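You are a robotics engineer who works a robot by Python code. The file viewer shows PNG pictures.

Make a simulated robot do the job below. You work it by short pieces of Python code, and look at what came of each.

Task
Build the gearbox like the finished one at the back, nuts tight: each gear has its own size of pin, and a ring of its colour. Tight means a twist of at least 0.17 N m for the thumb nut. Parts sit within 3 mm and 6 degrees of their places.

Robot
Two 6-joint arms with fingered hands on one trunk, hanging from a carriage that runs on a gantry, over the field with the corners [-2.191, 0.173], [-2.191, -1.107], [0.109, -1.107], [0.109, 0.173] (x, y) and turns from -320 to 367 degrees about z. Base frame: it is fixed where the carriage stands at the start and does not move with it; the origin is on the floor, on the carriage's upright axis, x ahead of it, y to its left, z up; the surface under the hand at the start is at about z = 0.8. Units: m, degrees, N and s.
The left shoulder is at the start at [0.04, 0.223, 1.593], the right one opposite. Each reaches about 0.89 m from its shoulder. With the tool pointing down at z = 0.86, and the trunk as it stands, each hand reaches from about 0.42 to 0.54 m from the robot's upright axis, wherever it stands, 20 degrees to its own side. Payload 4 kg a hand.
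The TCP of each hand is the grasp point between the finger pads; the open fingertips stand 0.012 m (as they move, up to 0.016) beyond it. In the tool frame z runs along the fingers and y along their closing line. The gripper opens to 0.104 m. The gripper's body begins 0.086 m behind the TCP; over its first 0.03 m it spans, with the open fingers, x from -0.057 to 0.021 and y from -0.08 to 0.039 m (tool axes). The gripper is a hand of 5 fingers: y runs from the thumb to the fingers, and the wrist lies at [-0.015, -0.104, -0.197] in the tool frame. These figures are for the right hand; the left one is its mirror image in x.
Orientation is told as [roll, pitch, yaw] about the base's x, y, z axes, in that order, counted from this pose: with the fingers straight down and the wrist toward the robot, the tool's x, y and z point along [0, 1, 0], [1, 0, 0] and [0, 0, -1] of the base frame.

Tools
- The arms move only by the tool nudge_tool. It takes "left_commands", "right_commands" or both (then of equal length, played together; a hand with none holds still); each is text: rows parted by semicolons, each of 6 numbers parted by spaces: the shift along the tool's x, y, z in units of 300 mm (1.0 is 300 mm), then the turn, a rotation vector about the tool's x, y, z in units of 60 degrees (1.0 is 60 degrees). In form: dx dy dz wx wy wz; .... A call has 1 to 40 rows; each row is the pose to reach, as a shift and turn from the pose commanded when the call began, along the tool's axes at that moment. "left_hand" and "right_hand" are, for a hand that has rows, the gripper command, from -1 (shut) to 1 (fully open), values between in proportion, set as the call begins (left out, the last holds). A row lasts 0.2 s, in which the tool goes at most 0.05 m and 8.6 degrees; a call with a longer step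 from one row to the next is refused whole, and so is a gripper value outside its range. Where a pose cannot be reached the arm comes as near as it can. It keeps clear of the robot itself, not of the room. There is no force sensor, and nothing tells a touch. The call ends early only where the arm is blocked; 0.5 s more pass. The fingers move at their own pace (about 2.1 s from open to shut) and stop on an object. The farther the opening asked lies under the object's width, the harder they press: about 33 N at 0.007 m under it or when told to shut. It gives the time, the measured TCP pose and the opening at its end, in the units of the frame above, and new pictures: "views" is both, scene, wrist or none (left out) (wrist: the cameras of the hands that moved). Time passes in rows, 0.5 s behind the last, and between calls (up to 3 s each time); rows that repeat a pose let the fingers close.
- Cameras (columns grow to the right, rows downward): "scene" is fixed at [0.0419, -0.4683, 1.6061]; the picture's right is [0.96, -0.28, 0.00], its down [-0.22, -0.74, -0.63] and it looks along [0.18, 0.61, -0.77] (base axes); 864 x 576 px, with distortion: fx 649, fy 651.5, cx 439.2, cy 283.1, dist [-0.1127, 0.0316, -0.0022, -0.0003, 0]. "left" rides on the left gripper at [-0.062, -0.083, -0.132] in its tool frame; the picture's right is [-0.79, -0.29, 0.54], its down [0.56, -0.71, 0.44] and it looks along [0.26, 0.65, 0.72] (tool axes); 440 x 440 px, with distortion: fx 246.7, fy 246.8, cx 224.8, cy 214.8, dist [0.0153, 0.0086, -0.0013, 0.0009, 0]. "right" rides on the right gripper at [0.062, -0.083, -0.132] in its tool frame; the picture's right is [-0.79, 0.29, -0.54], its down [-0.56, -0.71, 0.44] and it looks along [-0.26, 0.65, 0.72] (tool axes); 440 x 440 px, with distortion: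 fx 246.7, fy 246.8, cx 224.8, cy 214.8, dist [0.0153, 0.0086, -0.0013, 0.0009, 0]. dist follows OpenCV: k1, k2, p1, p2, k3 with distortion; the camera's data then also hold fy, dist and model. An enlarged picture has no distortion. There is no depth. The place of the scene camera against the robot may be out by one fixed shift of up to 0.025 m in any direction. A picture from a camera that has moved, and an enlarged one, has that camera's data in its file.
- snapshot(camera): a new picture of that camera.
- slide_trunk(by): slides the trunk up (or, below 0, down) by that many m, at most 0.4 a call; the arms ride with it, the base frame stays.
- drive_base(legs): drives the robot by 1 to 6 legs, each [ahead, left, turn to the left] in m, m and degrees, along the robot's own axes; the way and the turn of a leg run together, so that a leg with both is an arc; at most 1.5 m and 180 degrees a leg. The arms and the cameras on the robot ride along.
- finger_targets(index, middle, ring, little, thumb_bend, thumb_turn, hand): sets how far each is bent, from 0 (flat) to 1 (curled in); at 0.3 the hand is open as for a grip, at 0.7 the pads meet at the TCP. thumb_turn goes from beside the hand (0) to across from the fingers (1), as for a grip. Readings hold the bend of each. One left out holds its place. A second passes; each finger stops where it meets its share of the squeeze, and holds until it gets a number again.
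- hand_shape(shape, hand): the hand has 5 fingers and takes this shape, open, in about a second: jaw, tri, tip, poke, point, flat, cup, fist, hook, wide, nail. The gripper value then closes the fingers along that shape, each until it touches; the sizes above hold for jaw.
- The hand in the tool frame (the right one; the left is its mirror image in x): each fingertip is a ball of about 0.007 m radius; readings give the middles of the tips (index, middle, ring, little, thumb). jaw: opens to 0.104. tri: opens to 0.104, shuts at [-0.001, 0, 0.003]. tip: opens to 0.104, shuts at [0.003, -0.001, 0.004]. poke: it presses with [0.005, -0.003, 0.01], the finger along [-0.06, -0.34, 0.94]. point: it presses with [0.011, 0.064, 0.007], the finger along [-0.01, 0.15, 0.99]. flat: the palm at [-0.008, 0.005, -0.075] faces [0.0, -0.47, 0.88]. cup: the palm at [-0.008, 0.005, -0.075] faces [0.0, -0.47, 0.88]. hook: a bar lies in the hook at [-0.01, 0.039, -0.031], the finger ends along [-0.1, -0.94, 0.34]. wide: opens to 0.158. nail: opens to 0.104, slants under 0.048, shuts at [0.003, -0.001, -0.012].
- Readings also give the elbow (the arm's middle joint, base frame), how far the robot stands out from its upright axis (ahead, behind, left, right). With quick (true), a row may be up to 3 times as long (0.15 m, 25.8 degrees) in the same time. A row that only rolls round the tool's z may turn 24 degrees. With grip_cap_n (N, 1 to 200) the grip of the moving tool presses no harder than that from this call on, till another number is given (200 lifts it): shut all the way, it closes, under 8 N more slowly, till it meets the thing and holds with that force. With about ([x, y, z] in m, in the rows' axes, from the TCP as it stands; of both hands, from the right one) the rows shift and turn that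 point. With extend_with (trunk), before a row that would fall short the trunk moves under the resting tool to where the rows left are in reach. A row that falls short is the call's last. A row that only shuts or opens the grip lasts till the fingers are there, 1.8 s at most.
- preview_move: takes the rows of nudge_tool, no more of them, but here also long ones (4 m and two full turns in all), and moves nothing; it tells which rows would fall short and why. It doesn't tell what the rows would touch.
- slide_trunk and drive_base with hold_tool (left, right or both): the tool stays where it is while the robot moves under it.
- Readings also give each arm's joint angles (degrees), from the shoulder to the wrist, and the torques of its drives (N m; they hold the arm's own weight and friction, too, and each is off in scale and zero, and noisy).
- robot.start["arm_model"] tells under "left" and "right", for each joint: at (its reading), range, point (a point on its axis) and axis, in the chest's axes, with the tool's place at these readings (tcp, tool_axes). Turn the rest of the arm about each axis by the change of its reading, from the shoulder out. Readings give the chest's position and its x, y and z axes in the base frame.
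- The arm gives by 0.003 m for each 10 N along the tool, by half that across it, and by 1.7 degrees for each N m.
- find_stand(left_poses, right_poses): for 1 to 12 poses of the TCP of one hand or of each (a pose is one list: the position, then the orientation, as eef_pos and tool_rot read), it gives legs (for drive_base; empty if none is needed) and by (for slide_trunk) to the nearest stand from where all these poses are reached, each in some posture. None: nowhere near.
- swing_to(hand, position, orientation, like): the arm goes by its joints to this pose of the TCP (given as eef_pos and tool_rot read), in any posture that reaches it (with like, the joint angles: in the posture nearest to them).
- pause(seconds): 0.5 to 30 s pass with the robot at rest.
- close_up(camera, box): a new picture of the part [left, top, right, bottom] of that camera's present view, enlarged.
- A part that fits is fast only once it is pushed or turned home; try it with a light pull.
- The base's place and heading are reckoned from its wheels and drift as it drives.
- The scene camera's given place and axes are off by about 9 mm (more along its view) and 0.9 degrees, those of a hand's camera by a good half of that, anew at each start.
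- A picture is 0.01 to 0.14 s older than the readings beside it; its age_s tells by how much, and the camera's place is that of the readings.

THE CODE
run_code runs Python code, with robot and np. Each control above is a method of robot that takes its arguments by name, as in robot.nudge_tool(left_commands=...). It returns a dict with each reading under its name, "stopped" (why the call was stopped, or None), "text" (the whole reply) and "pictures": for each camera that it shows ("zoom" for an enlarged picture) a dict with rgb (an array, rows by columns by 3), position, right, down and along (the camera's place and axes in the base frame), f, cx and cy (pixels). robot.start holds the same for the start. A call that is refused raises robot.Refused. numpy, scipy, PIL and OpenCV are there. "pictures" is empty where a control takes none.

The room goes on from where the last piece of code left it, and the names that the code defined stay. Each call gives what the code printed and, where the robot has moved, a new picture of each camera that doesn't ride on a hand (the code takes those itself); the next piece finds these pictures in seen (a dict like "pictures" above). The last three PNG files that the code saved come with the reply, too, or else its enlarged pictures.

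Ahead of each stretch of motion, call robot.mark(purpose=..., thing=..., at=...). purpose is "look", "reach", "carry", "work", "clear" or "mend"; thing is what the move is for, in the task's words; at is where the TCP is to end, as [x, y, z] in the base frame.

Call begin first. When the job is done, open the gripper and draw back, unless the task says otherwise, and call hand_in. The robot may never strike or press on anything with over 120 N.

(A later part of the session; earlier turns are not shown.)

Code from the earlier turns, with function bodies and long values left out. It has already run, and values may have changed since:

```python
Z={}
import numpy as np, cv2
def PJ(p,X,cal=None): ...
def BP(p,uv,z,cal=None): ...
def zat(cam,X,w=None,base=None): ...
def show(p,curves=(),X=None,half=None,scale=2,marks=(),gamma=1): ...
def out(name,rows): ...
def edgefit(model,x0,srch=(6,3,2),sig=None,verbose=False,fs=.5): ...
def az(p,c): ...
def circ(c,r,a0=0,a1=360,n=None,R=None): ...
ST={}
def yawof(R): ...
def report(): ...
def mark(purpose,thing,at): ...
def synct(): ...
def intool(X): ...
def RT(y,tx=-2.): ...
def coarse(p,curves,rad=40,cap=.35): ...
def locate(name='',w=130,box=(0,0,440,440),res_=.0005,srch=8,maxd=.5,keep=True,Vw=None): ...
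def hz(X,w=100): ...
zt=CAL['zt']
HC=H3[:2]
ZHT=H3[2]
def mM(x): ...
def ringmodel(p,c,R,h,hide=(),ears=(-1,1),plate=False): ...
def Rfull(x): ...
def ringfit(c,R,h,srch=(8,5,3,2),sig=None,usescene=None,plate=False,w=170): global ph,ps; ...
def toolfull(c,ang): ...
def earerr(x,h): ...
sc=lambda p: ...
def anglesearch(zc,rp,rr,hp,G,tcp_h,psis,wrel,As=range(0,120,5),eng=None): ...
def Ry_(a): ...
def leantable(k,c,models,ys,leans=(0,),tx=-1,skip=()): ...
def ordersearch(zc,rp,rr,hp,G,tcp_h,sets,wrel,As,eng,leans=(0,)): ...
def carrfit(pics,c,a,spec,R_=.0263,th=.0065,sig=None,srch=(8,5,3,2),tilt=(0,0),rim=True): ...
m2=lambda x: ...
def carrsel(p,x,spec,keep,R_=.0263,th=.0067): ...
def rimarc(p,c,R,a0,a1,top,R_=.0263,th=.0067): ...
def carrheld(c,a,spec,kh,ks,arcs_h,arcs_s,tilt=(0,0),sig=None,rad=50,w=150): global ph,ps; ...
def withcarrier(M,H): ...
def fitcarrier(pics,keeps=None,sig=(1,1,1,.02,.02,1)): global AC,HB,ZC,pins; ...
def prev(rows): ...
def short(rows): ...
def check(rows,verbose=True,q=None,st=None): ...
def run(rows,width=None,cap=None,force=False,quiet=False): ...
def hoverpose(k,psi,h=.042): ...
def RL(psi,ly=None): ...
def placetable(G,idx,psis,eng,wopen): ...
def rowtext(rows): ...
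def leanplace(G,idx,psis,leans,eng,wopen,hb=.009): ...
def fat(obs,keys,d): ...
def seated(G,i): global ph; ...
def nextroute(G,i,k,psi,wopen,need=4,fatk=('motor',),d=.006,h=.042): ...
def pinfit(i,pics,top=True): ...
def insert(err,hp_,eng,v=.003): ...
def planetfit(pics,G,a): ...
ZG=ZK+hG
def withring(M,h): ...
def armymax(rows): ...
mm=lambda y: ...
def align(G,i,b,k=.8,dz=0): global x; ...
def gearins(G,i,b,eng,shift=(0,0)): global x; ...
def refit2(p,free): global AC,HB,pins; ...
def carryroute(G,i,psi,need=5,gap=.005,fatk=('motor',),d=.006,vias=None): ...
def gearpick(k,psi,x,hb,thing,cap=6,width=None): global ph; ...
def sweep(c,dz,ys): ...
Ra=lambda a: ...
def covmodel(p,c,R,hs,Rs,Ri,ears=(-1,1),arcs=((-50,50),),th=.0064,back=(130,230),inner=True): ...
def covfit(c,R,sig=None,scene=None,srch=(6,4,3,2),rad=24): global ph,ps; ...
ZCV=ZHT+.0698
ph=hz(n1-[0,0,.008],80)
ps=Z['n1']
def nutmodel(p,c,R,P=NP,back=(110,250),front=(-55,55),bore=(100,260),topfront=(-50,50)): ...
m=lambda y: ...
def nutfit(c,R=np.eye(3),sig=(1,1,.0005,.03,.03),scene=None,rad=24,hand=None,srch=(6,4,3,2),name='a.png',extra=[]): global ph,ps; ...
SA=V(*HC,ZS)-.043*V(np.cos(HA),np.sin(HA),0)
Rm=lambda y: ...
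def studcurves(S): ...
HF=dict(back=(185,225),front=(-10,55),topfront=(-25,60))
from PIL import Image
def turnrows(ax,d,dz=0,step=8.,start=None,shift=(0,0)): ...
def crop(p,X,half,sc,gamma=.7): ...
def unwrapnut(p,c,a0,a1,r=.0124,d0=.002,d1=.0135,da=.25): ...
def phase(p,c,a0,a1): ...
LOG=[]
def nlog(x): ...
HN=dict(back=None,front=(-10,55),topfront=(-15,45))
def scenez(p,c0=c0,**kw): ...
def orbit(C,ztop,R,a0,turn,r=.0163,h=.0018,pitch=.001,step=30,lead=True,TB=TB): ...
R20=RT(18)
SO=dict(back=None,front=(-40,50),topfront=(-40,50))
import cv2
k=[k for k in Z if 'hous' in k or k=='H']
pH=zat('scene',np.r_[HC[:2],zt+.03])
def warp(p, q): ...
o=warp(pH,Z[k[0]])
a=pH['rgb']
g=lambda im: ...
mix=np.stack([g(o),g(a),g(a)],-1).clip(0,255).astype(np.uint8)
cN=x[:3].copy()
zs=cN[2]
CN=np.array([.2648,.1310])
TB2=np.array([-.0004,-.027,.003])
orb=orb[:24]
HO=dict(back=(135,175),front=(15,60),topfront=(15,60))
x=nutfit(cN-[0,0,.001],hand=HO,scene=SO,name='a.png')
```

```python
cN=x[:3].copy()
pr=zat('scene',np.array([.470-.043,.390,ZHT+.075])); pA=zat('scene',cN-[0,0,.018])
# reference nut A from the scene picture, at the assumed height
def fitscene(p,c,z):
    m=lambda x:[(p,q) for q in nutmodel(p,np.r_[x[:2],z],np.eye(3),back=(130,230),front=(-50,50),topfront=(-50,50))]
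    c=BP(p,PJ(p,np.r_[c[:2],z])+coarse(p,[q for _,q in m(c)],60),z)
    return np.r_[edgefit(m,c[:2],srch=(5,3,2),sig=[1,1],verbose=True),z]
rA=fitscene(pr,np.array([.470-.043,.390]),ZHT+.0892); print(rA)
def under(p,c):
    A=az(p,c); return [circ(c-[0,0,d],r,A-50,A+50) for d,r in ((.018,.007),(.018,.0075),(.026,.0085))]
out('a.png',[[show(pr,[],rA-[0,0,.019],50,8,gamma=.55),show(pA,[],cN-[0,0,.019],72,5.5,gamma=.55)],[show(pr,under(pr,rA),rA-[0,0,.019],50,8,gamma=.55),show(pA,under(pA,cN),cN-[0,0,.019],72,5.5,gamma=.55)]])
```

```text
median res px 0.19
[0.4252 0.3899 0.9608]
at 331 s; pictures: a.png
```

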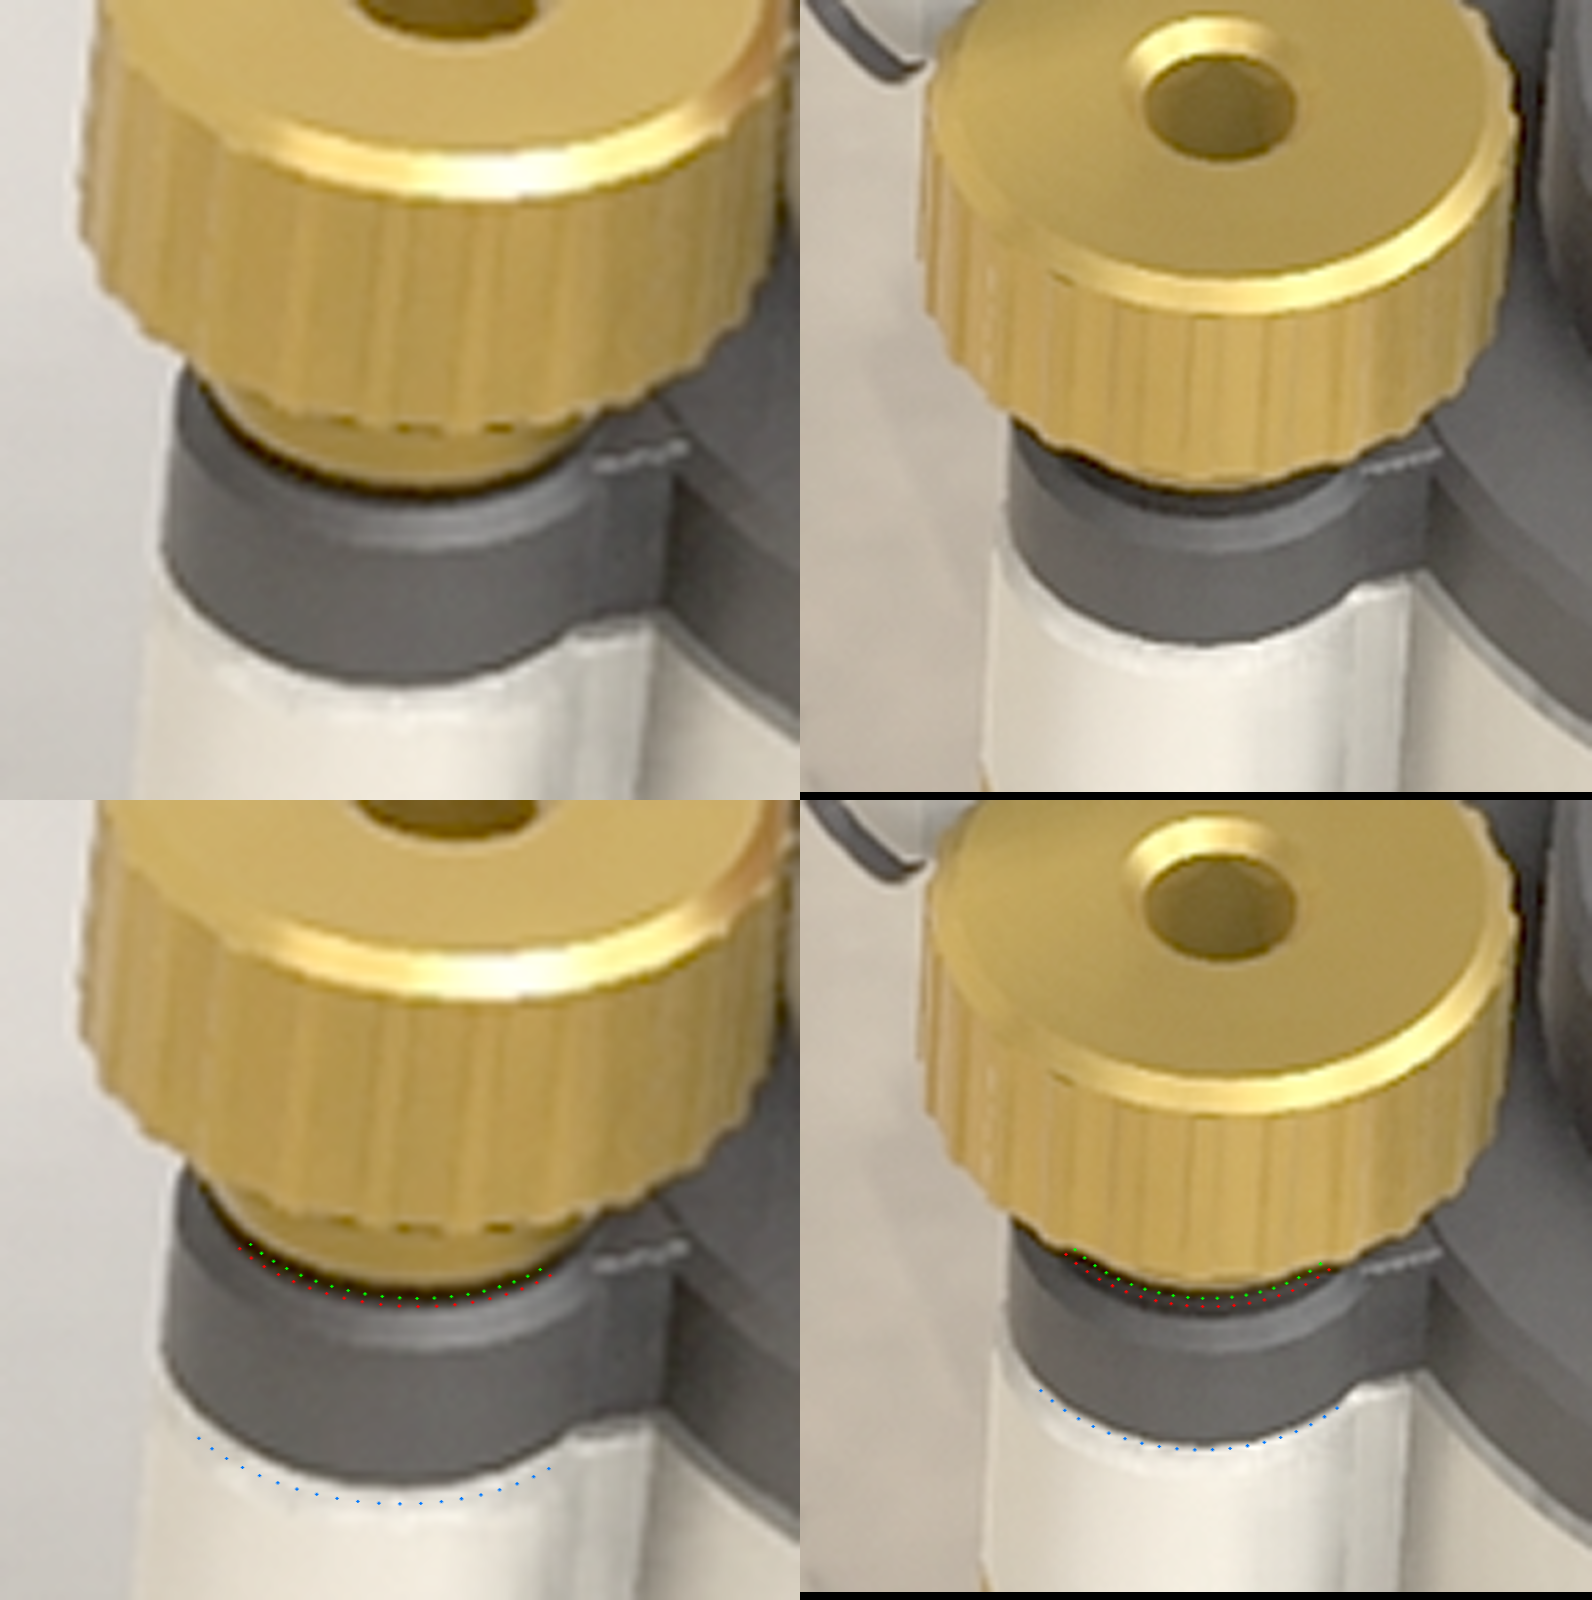

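```python
pHh=hz(np.r_[HC[:2]-[.018,0],ZCV],170); pSs=zat('scene',np.r_[HC[:2],ZCV])
def cur(p):
    C=np.r_[HC[:2],0]; A=az(p,C+[0,0,ZCV]); a=az(p,SA)
    return [circ(C+[0,0,ZCV+.009],.026,A-70,A+70),circ(C+[0,0,ZCV],.026,A-60,A+60),circ(C+[0,0,ZCV-.008],.035,A-50,A+50),circ(np.r_[SA[:2],ZCV-.008],.008,a-60,a+60),circ(np.r_[SA[:2],ZG],.008,a-60,a+60),circ(C+[0,0,ZG],.035,A-50,A+50)]
out('a.png',[[show(pSs,cur(pSs),np.r_[HC[:2]-[.008,0],ZCV-.005],280,3,gamma=.7)]]); out('b.png',[[show(pHh,cur(pHh),scale=3,gamma=.7)]])
```

```text
at 331 s; pictures: a.png, b.png
```

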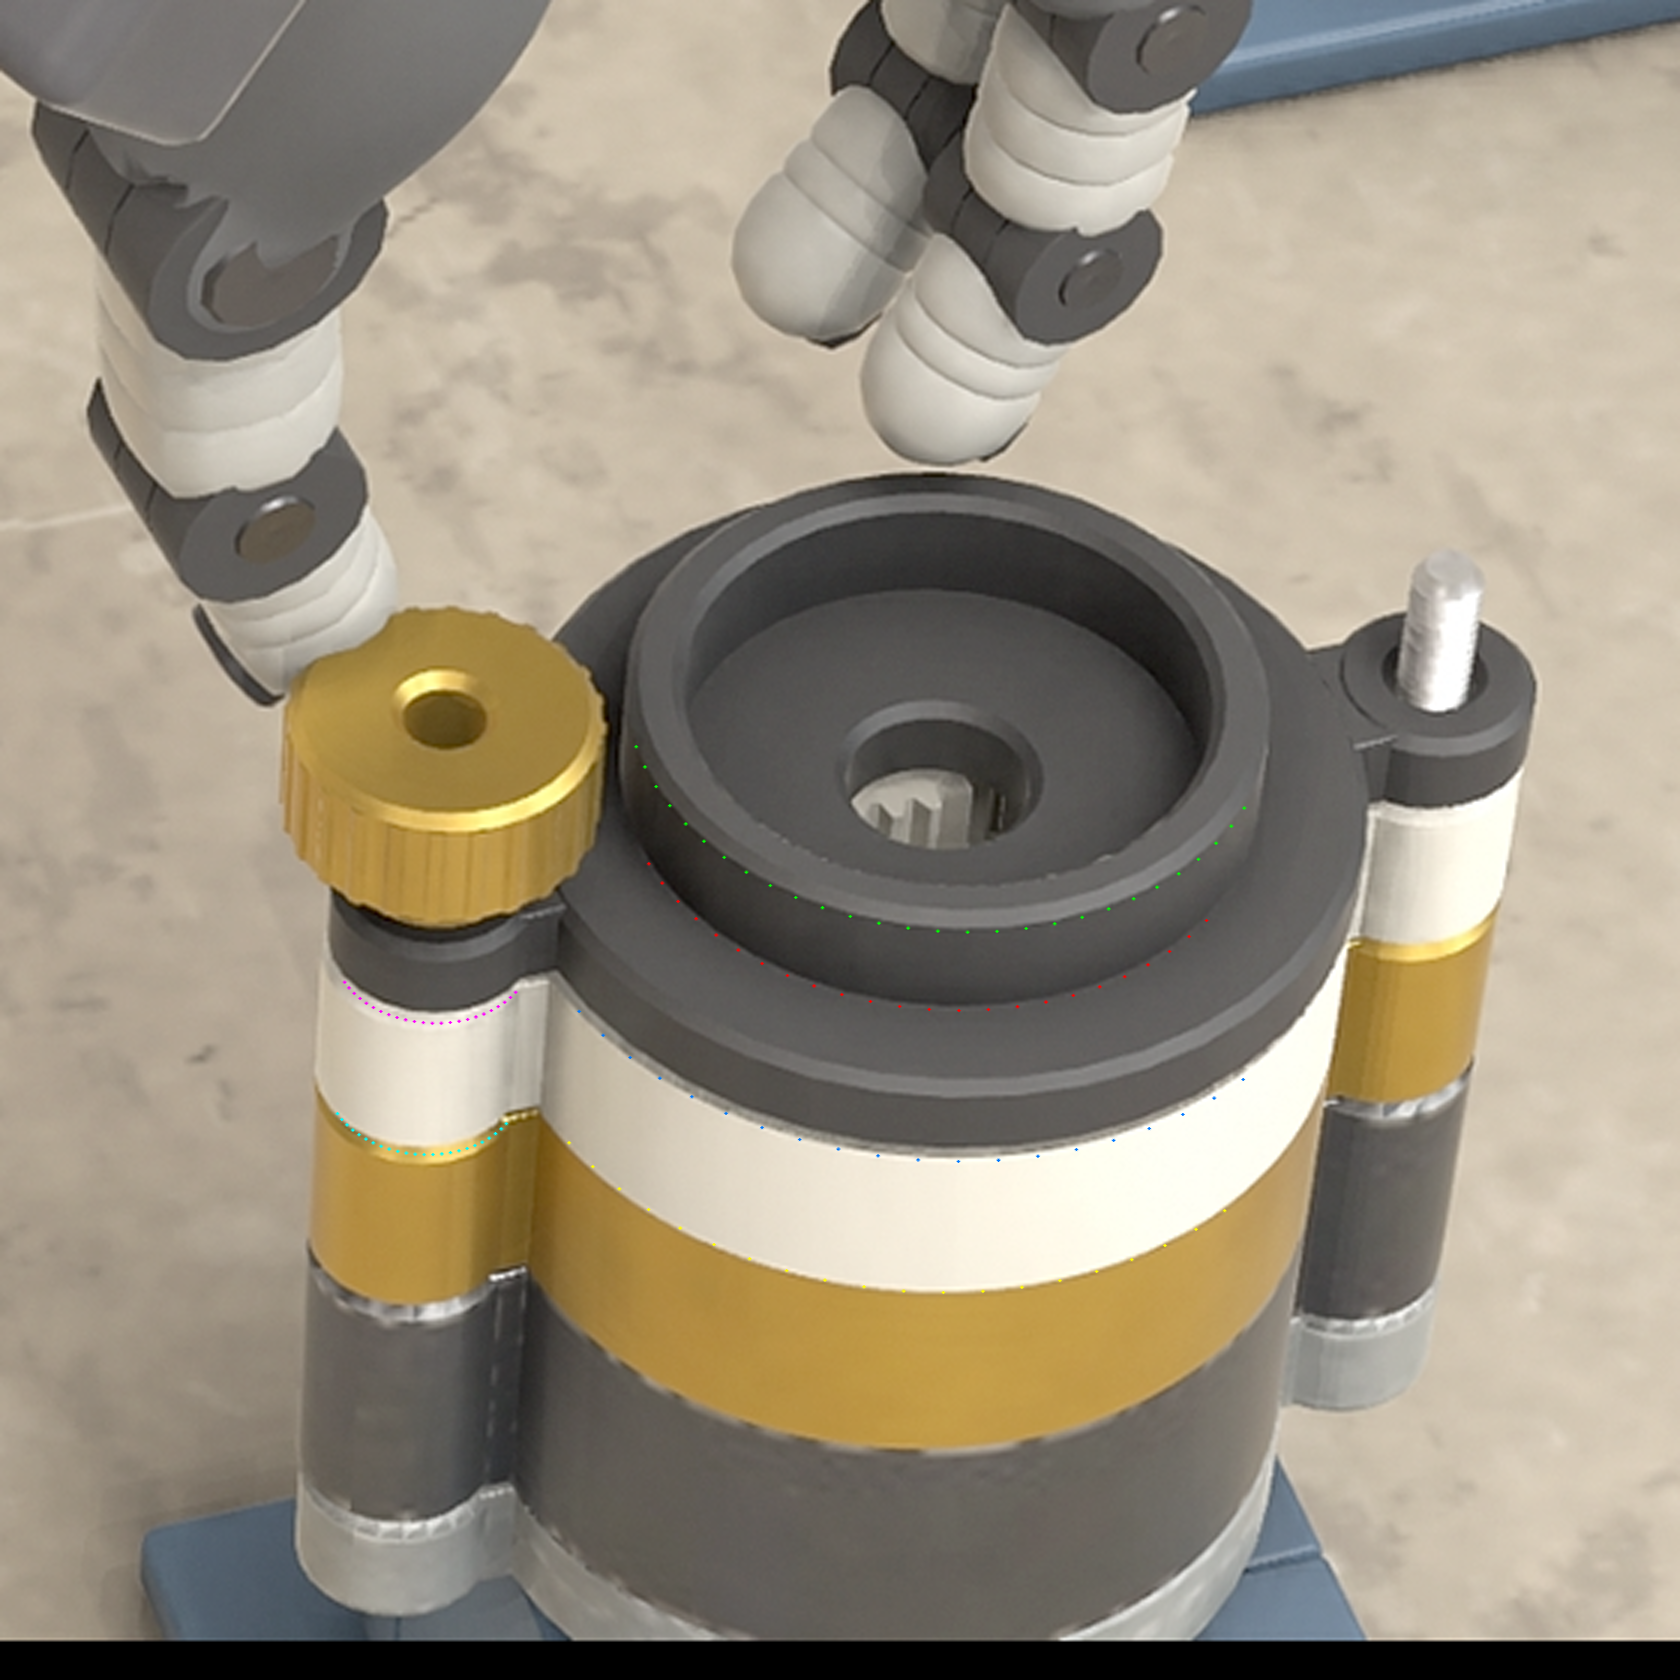

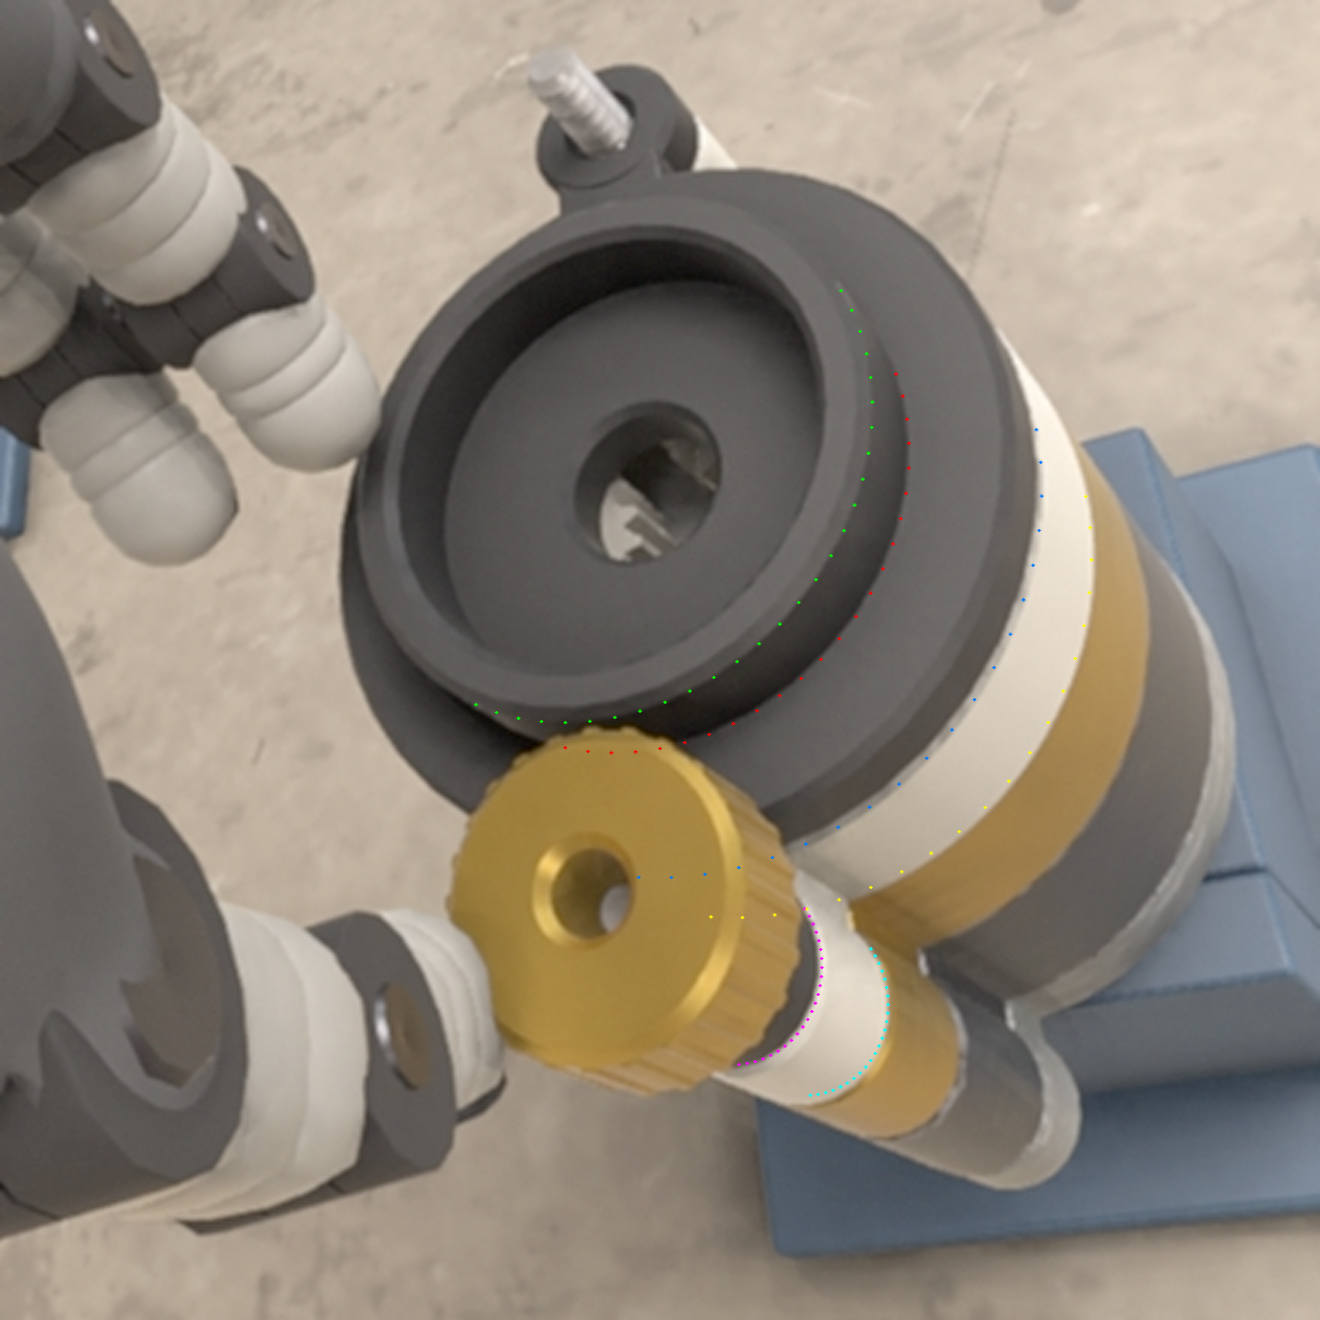

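```python
synct(); R,t=ST['cmd']; CN=np.array([.2647,.1311]); zg=ZCV+.0210
th0=t+R@np.array([.0024,-.029,.003]); a0=np.degrees(np.arctan2(*(th0[:2]-CN)[::-1])); print(a0,np.linalg.norm(th0[:2]-CN))
rows=[]; n=13; w=np.ones(n); w[0]=.3; w[1]=.7; w[-1]=.3; w[-2]=.7; s=np.cumsum(w)/w.sum()
TBc=np.array([-.0004,-.030,.0032])
for i,u in enumerate(s):
    y=18+(104-18)*u; a=np.radians(a0+(284-a0)*u); r=min(.030,.021+.003*i); Rr=RT(y)
    p=np.r_[CN+r*np.array([np.cos(a),np.sin(a)]),0]-Rr@np.array([0,-.030,.0032]); p[2]=zg+(.002 if i<n-2 else (.001 if i==n-2 else 0))
    rows.append((Rr,p))
rows[-1]=(RT(104),np.r_[CN,zg]-np.r_[(RT(104)@np.array([.0004,-.0002,.003]))[:2],0])
print(np.round([p for r,p in rows],4))
mark('reach','thumb nut',rows[-1][1])
run(rows,width=.040)
locate('',keep=False); print(ST['rd']['left_fingertips'],ST['rd']['left_joint torques'])
x=nutfit(cN,hand=HF,name='a.png')
```

```text
113.02837978536934 0.018557611958089772
[[0.2829 0.1601 0.9644]
 [0.2766 0.1629 0.9644]
 [0.2677 0.1635 0.9644]
 [0.259  0.1613 0.9644]
 [0.2543 0.1562 0.9644]
 [0.2515 0.1506 0.9644]
 [0.2505 0.1449 0.9644]
 [0.2512 0.1396 0.9644]
 [0.2534 0.1353 0.9644]
 [0.2567 0.1323 0.9644]
 [0.2607 0.1308 0.9644]
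 [0.2635 0.1308 0.9634]
 [0.2651 0.1313 0.9624]]
rows 13 margin 11 sv 0.102 err 0.0000 maxdq 6 elbow zmin 1.16 ymax 0.19 [ -18.   -7.  106.  -42. -104.  112.] clear (0.104, 'wrist-studA')
   shoulder min -8.9
t=334.0 tcp [0.2668 0.1281 0.9626] rpy [ -0.2   -1.6  104.18] meas-cmd mm [ 1.7 -3.2  0.2] deg [-0.34 -0.29  0.17] w 0.0404
locate  776 med 0.023 sd 0.03 tcp [0.2655 0.1288 0.9629] [ -0.15  -1.59 104.21] true-read [-0.42 -0.03 -0.8 ] true-cmd [ 0.48 -2.48  0.53] [-0.36 -0.25  0.2 ]
[[-0.0082, 0.0275, 0.0042], [0.0093, 0.0272, 0.0037], [0.0263, -0.0076, -0.0562], [0.0414, -0.0099, -0.0611], [-0.0001, -0.027, 0.0029]] [2.73, -0.03, -0.46, 5.88, -1.67, -0.31, -0.12]
median res px 0.19
nut [0.2644 0.1308 0.9612] [-0.2  -0.17] in tool [0.62 2.15 1.75] top-ZHT 89.63
at 334 s; pictures: scene, a.png
```

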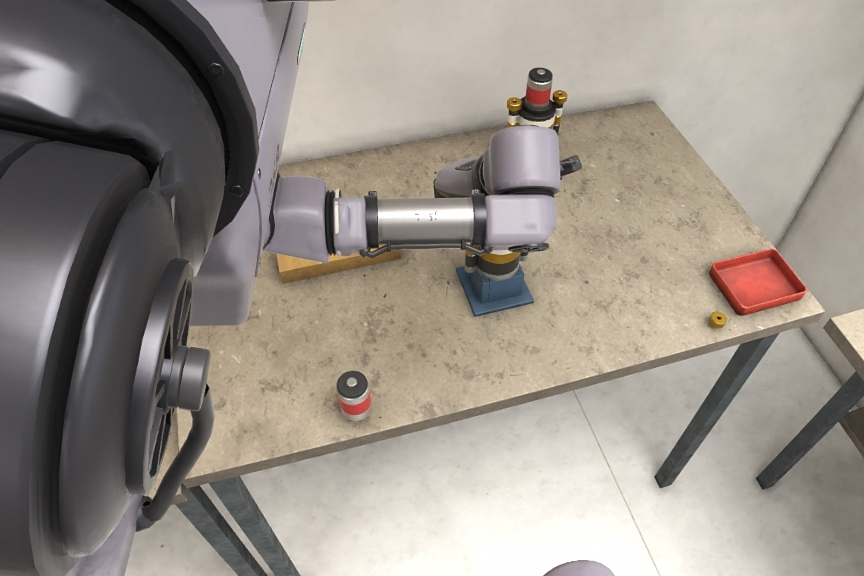

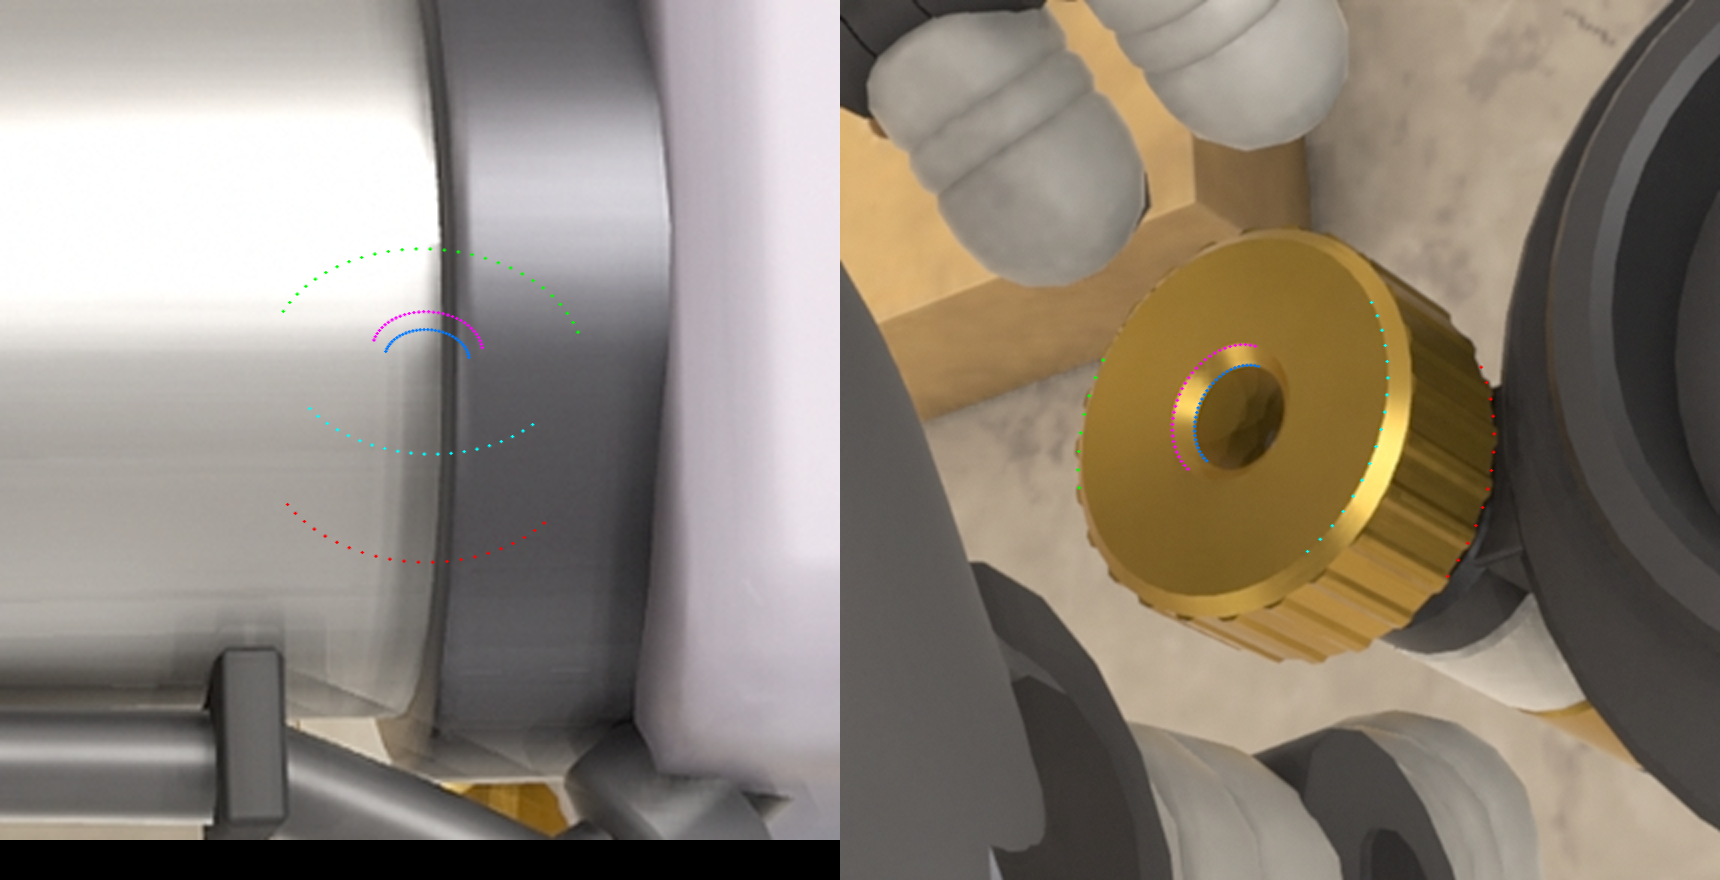

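```python
synct(); CN=np.array([.2645,.1310]); R=RT(104); p=np.r_[CN,zg]-np.r_[(R@np.array([.0004,-.0002,.002]))[:2],0]
mark('reach','thumb nut',p)
run([(R,p)]*4,width=0,cap=20,quiet=True); report()
locate('',keep=False); print(ST['rd']['left_fingertips'],ST['rd']['left_joint torques'],ST['rd']['left_gripper_width'])
x=nutfit(cN,hand=HN,name='a.png'); nlog(x)
```

```text
t=335.3 tcp [0.267  0.1315 0.9628] rpy [  0.2   -1.9  104.28] meas-cmd mm [2.1 0.3 0.4] deg [-0.15  0.17  0.28] w 0.0183
locate  830 med 0.024 sd 0.03 tcp [0.2651 0.1315 0.9626] [  0.29  -1.86 104.16] true-read [-0.44  0.24 -0.47] true-cmd [0.22 0.23 0.18] [-0.2   0.24  0.17]
[[-0.0064, 0.0149, 0.0043], [0.0102, 0.0173, 0.004], [0.0263, -0.0076, -0.0562], [0.0414, -0.0099, -0.0611], [-0.0002, -0.0192, 0.0035]] [2.61, -0.33, -0.48, 5.56, -1.38, -0.2, -0.09] 0.0183
median res px 0.16
nut [0.2644 0.1309 0.9611] [-0.32 -0.03] in tool [ 0.83 -0.45  1.43] top-ZHT 89.54
yaw 104.2 az hand -39 scene -111 hand phase [5.49 2.47 5.63 1.21] scene phase [13.76  3.46  1.77  0.89]
at 335 s; pictures: scene, a.png
```

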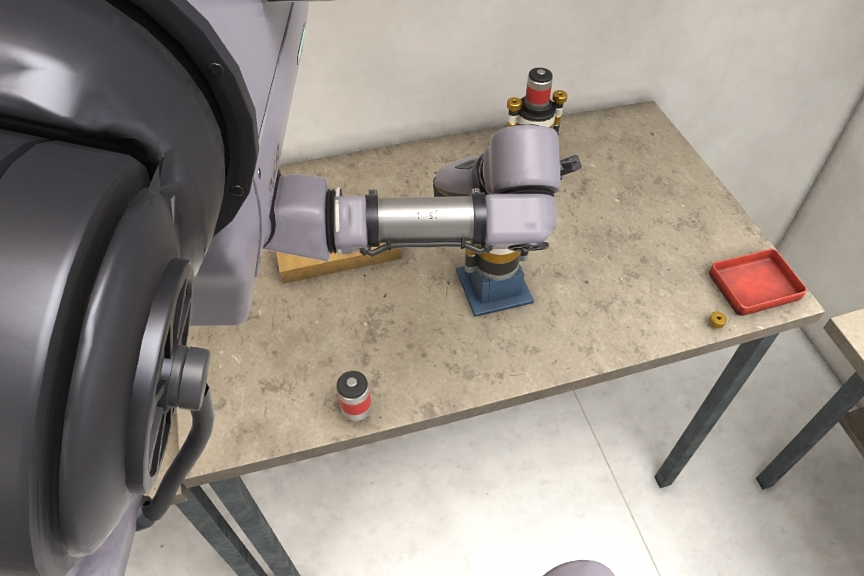

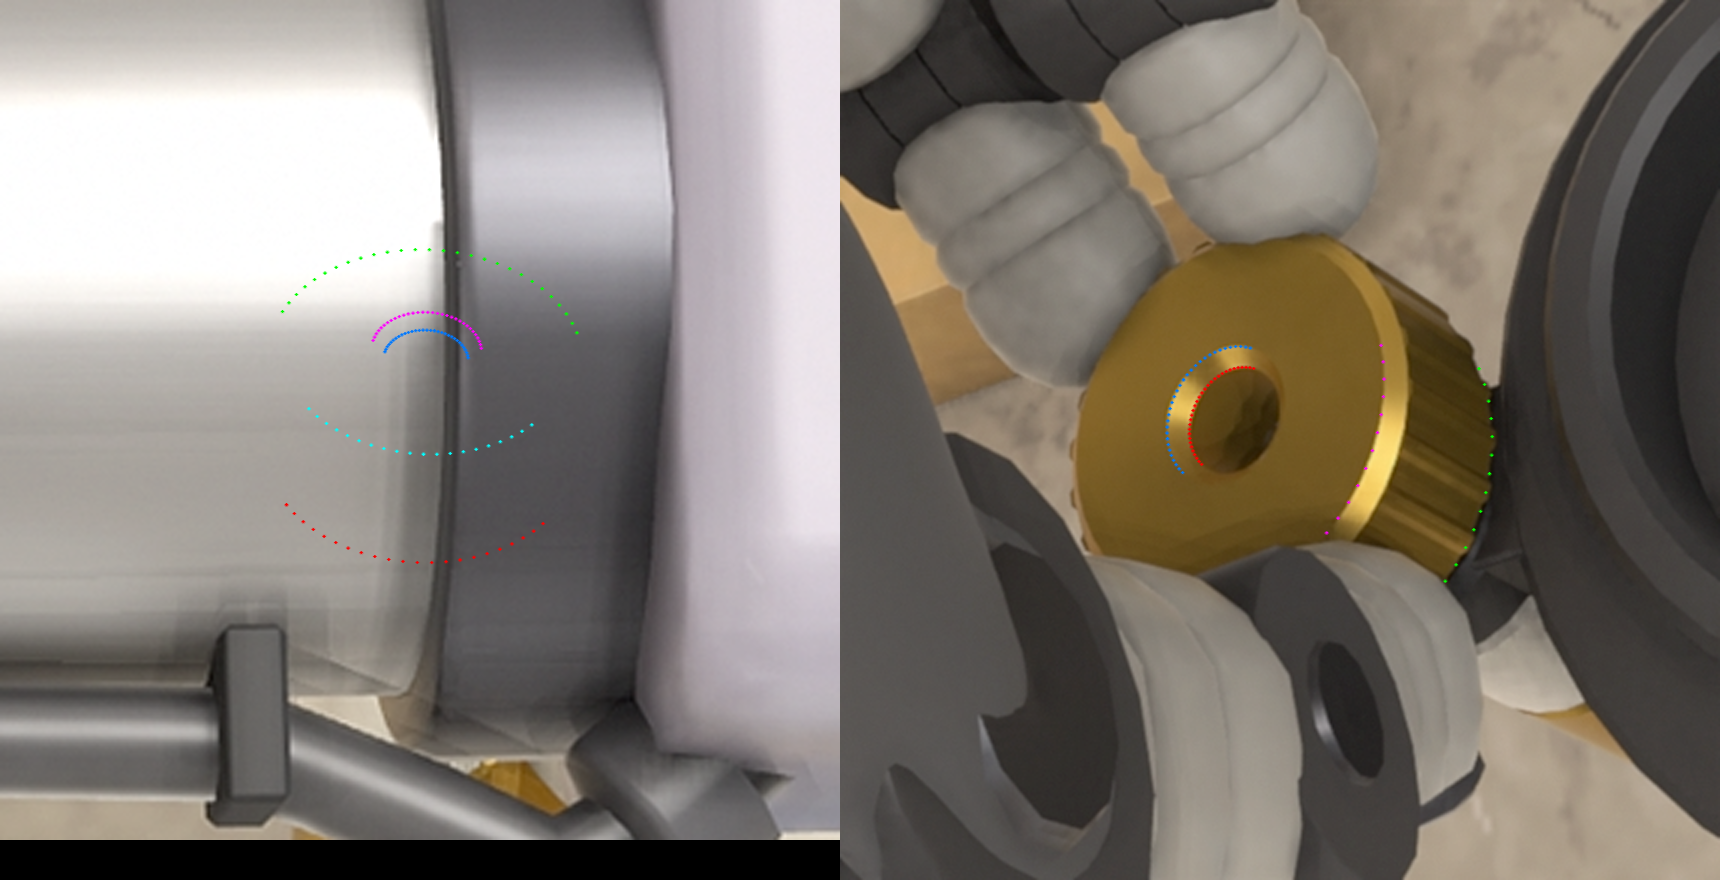

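```python
def nlog(x):
    c=x[:3]; a=az(ph,c); P1=phase(ph,c,a-10,a+55); y=yawof(ST['true'][0])
    A,D,im=unwrapnut(ph,c,y-143-15,y-143+55.1)
    LOG.append(dict(x=x,ph=ph,ps=ps,yaw=y,true=ST['true'],i1=im[:,:280]))
    T=np.array(ST['rd']['left_fingertips'])[[0,1,4]]-intool(c)
    print('yaw %.1f'%y,'world phase',np.round(P1[:4],2),'tip r',np.round(np.hypot(T[:,0],T[:,1])*1e3,1),'ang',np.round(np.degrees(np.arctan2(T[:,1],T[:,0]))),'below top',np.round(T[:,2]*1e3,1),'tau',ST['rd']['left_joint torques'][4:])
def strips(n=3): Image.fromarray(np.vstack([L['i1'][:,:280] for L in LOG[-n:]]).astype(np.uint8)).resize((840,290*n),Image.LANCZOS).save('b.png')
def stroke(d,pitch=.001,shift=(0,0),name='a.png',**kw):
    global x
    R,t=ST['cmd']; ax=t+R@intool(x[:3]); rows=turnrows(ax,d,dz=pitch*d/360,shift=shift)
    mark('work','thumb nut',rows[-1][1]); run(rows,quiet=True,**kw); report(); locate('',keep=False)
    x=nutfit(x[:3]+[0,0,pitch*d/720],hand=HN,name=name); nlog(x)
nlog(x)
stroke(-52.5); strips(2)
```

```text
yaw 104.2 world phase [5.48 2.14 5.67 1.14] tip r [17.  20.1 18.8] ang [115.  62. -93.] below top [2.9 2.6 2.1] tau [-1.38, -0.2, -0.09]
t=337.3 tcp [0.2652 0.13   0.9623] rpy [ 0.2  -1.9  51.38] meas-cmd mm [ 0.1 -0.4  0. ] deg [ 0.05  0.22 -0.12] w 0.0145
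locate  622 med 0.040 sd 0.03 tcp [0.2654 0.131  0.9629] [ 0.2  -2.1  51.85] true-read [-0.58 -0.41  0.49] true-cmd [0.38 0.53 0.63] [0.2  0.1  0.35]
median res px 0.14
nut [0.2644 0.1309 0.9611] [-0.16 -0.19] in tool [ 0.73 -0.77  1.8 ] top-ZHT 89.47
yaw 51.8 world phase [1.54 0.98 2.07 1.1 ] tip r [16.6 17.3 16.2] ang [119.  58. -93.] below top [2.7 2.2 1.3] tau [-1.48, 0.44, -0.09]
at 337 s; pictures: scene, a.png, b.png
```

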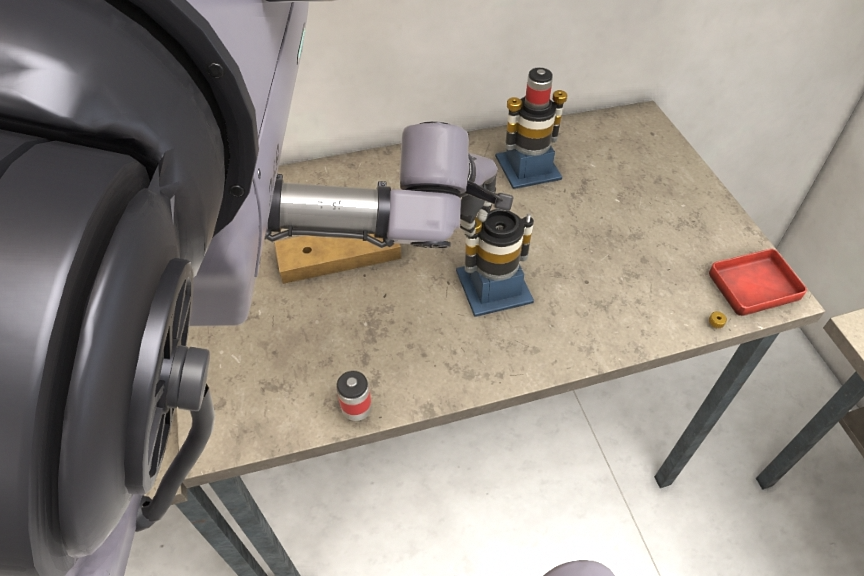

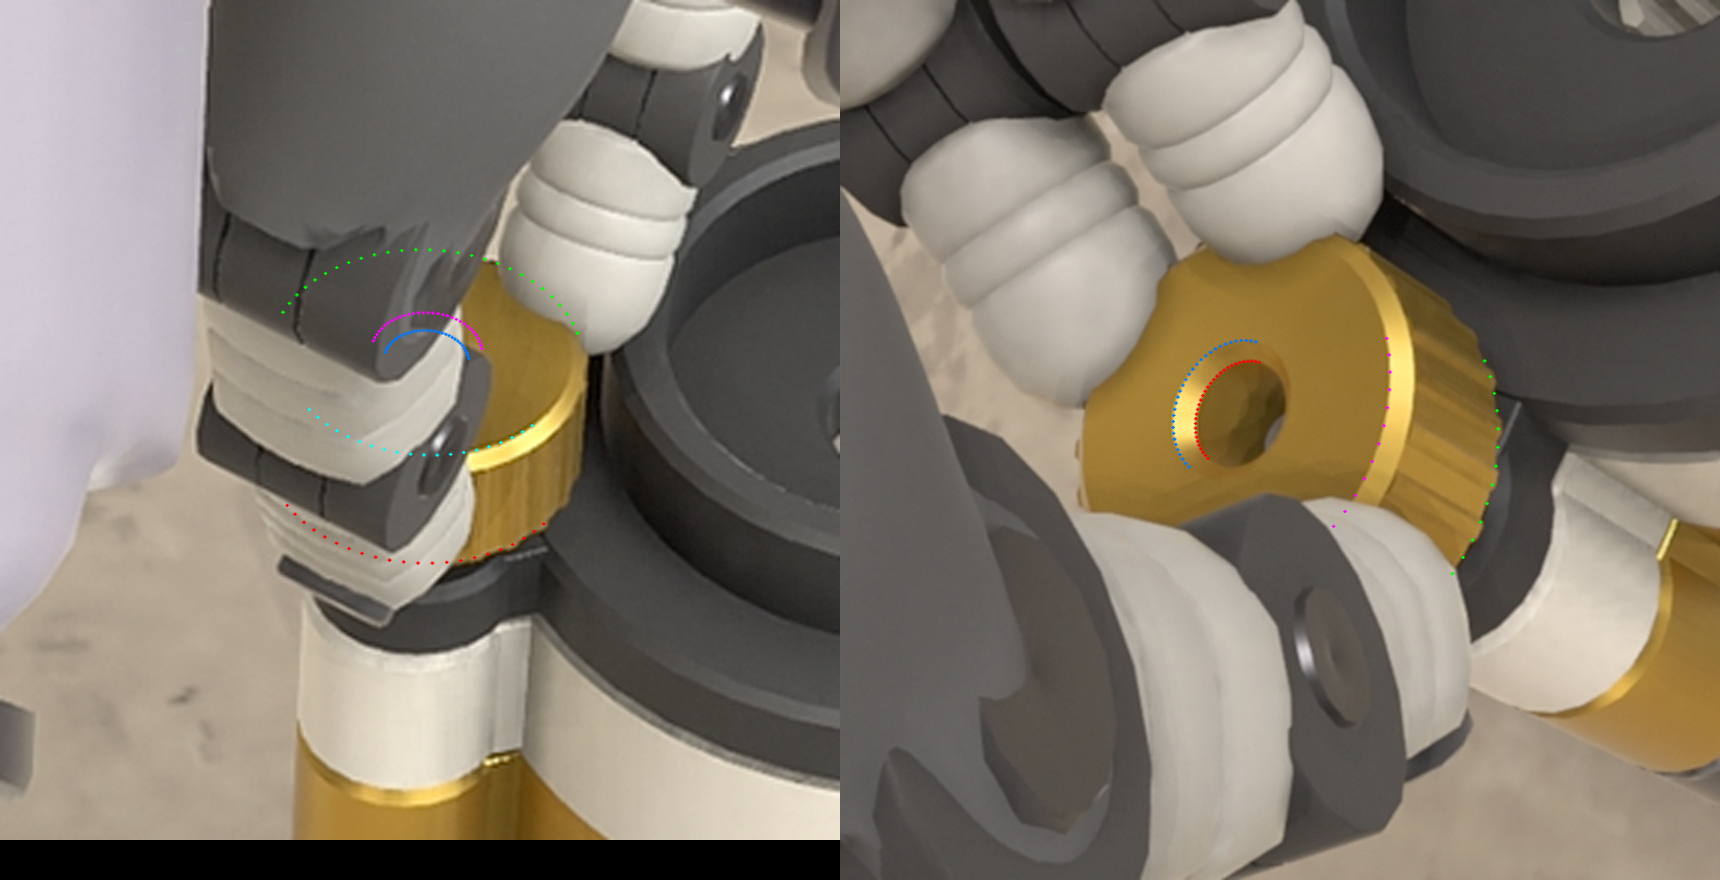

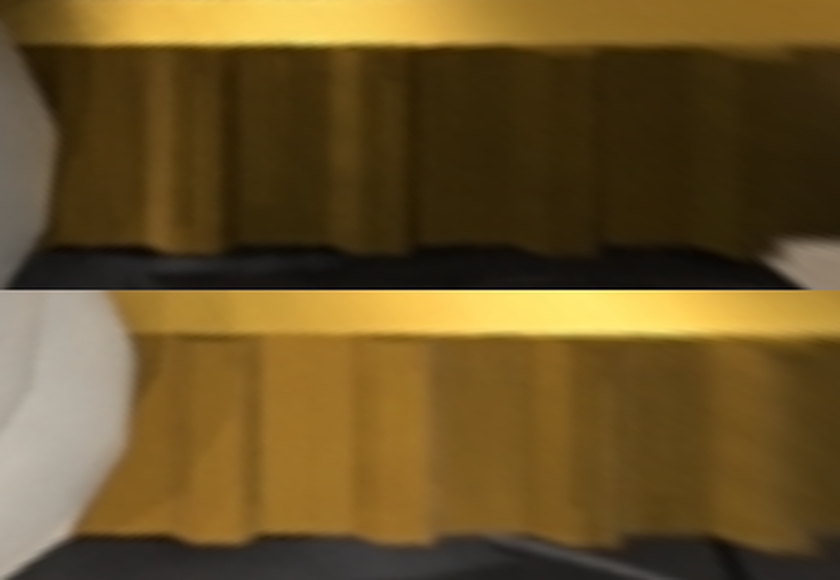

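```python
stroke(-97.5,shift=(-.0003,-.0003)); strips(3)
```

```text
t=340.5 tcp [0.2643 0.1304 0.962 ] rpy [  0.2   -1.9  -46.02] meas-cmd mm [0.6 1.4 0. ] deg [ 0.21 -0.07 -0.02] w 0.015
locate  510 med 0.029 sd 0.05 tcp [0.2651 0.1294 0.9634] [  0.37  -2.   -45.72] true-read [ 0.59 -1.12 -0.31] true-cmd [1.43 0.35 1.44] [ 0.25 -0.26  0.29]
median res px 0.13
nut [0.2645 0.1307 0.9607] [-0.09  0.19] in tool [ 0.49 -1.53  2.63] top-ZHT 89.14
yaw -45.7 world phase [0.4  2.9  4.08 1.27] tip r [16.7 17.5 15.4] ang [119.  53. -93.] below top [0.3 1.5 0.5] tau [-0.64, 1.25, -0.05]
at 340 s; pictures: scene, a.png, b.png
```

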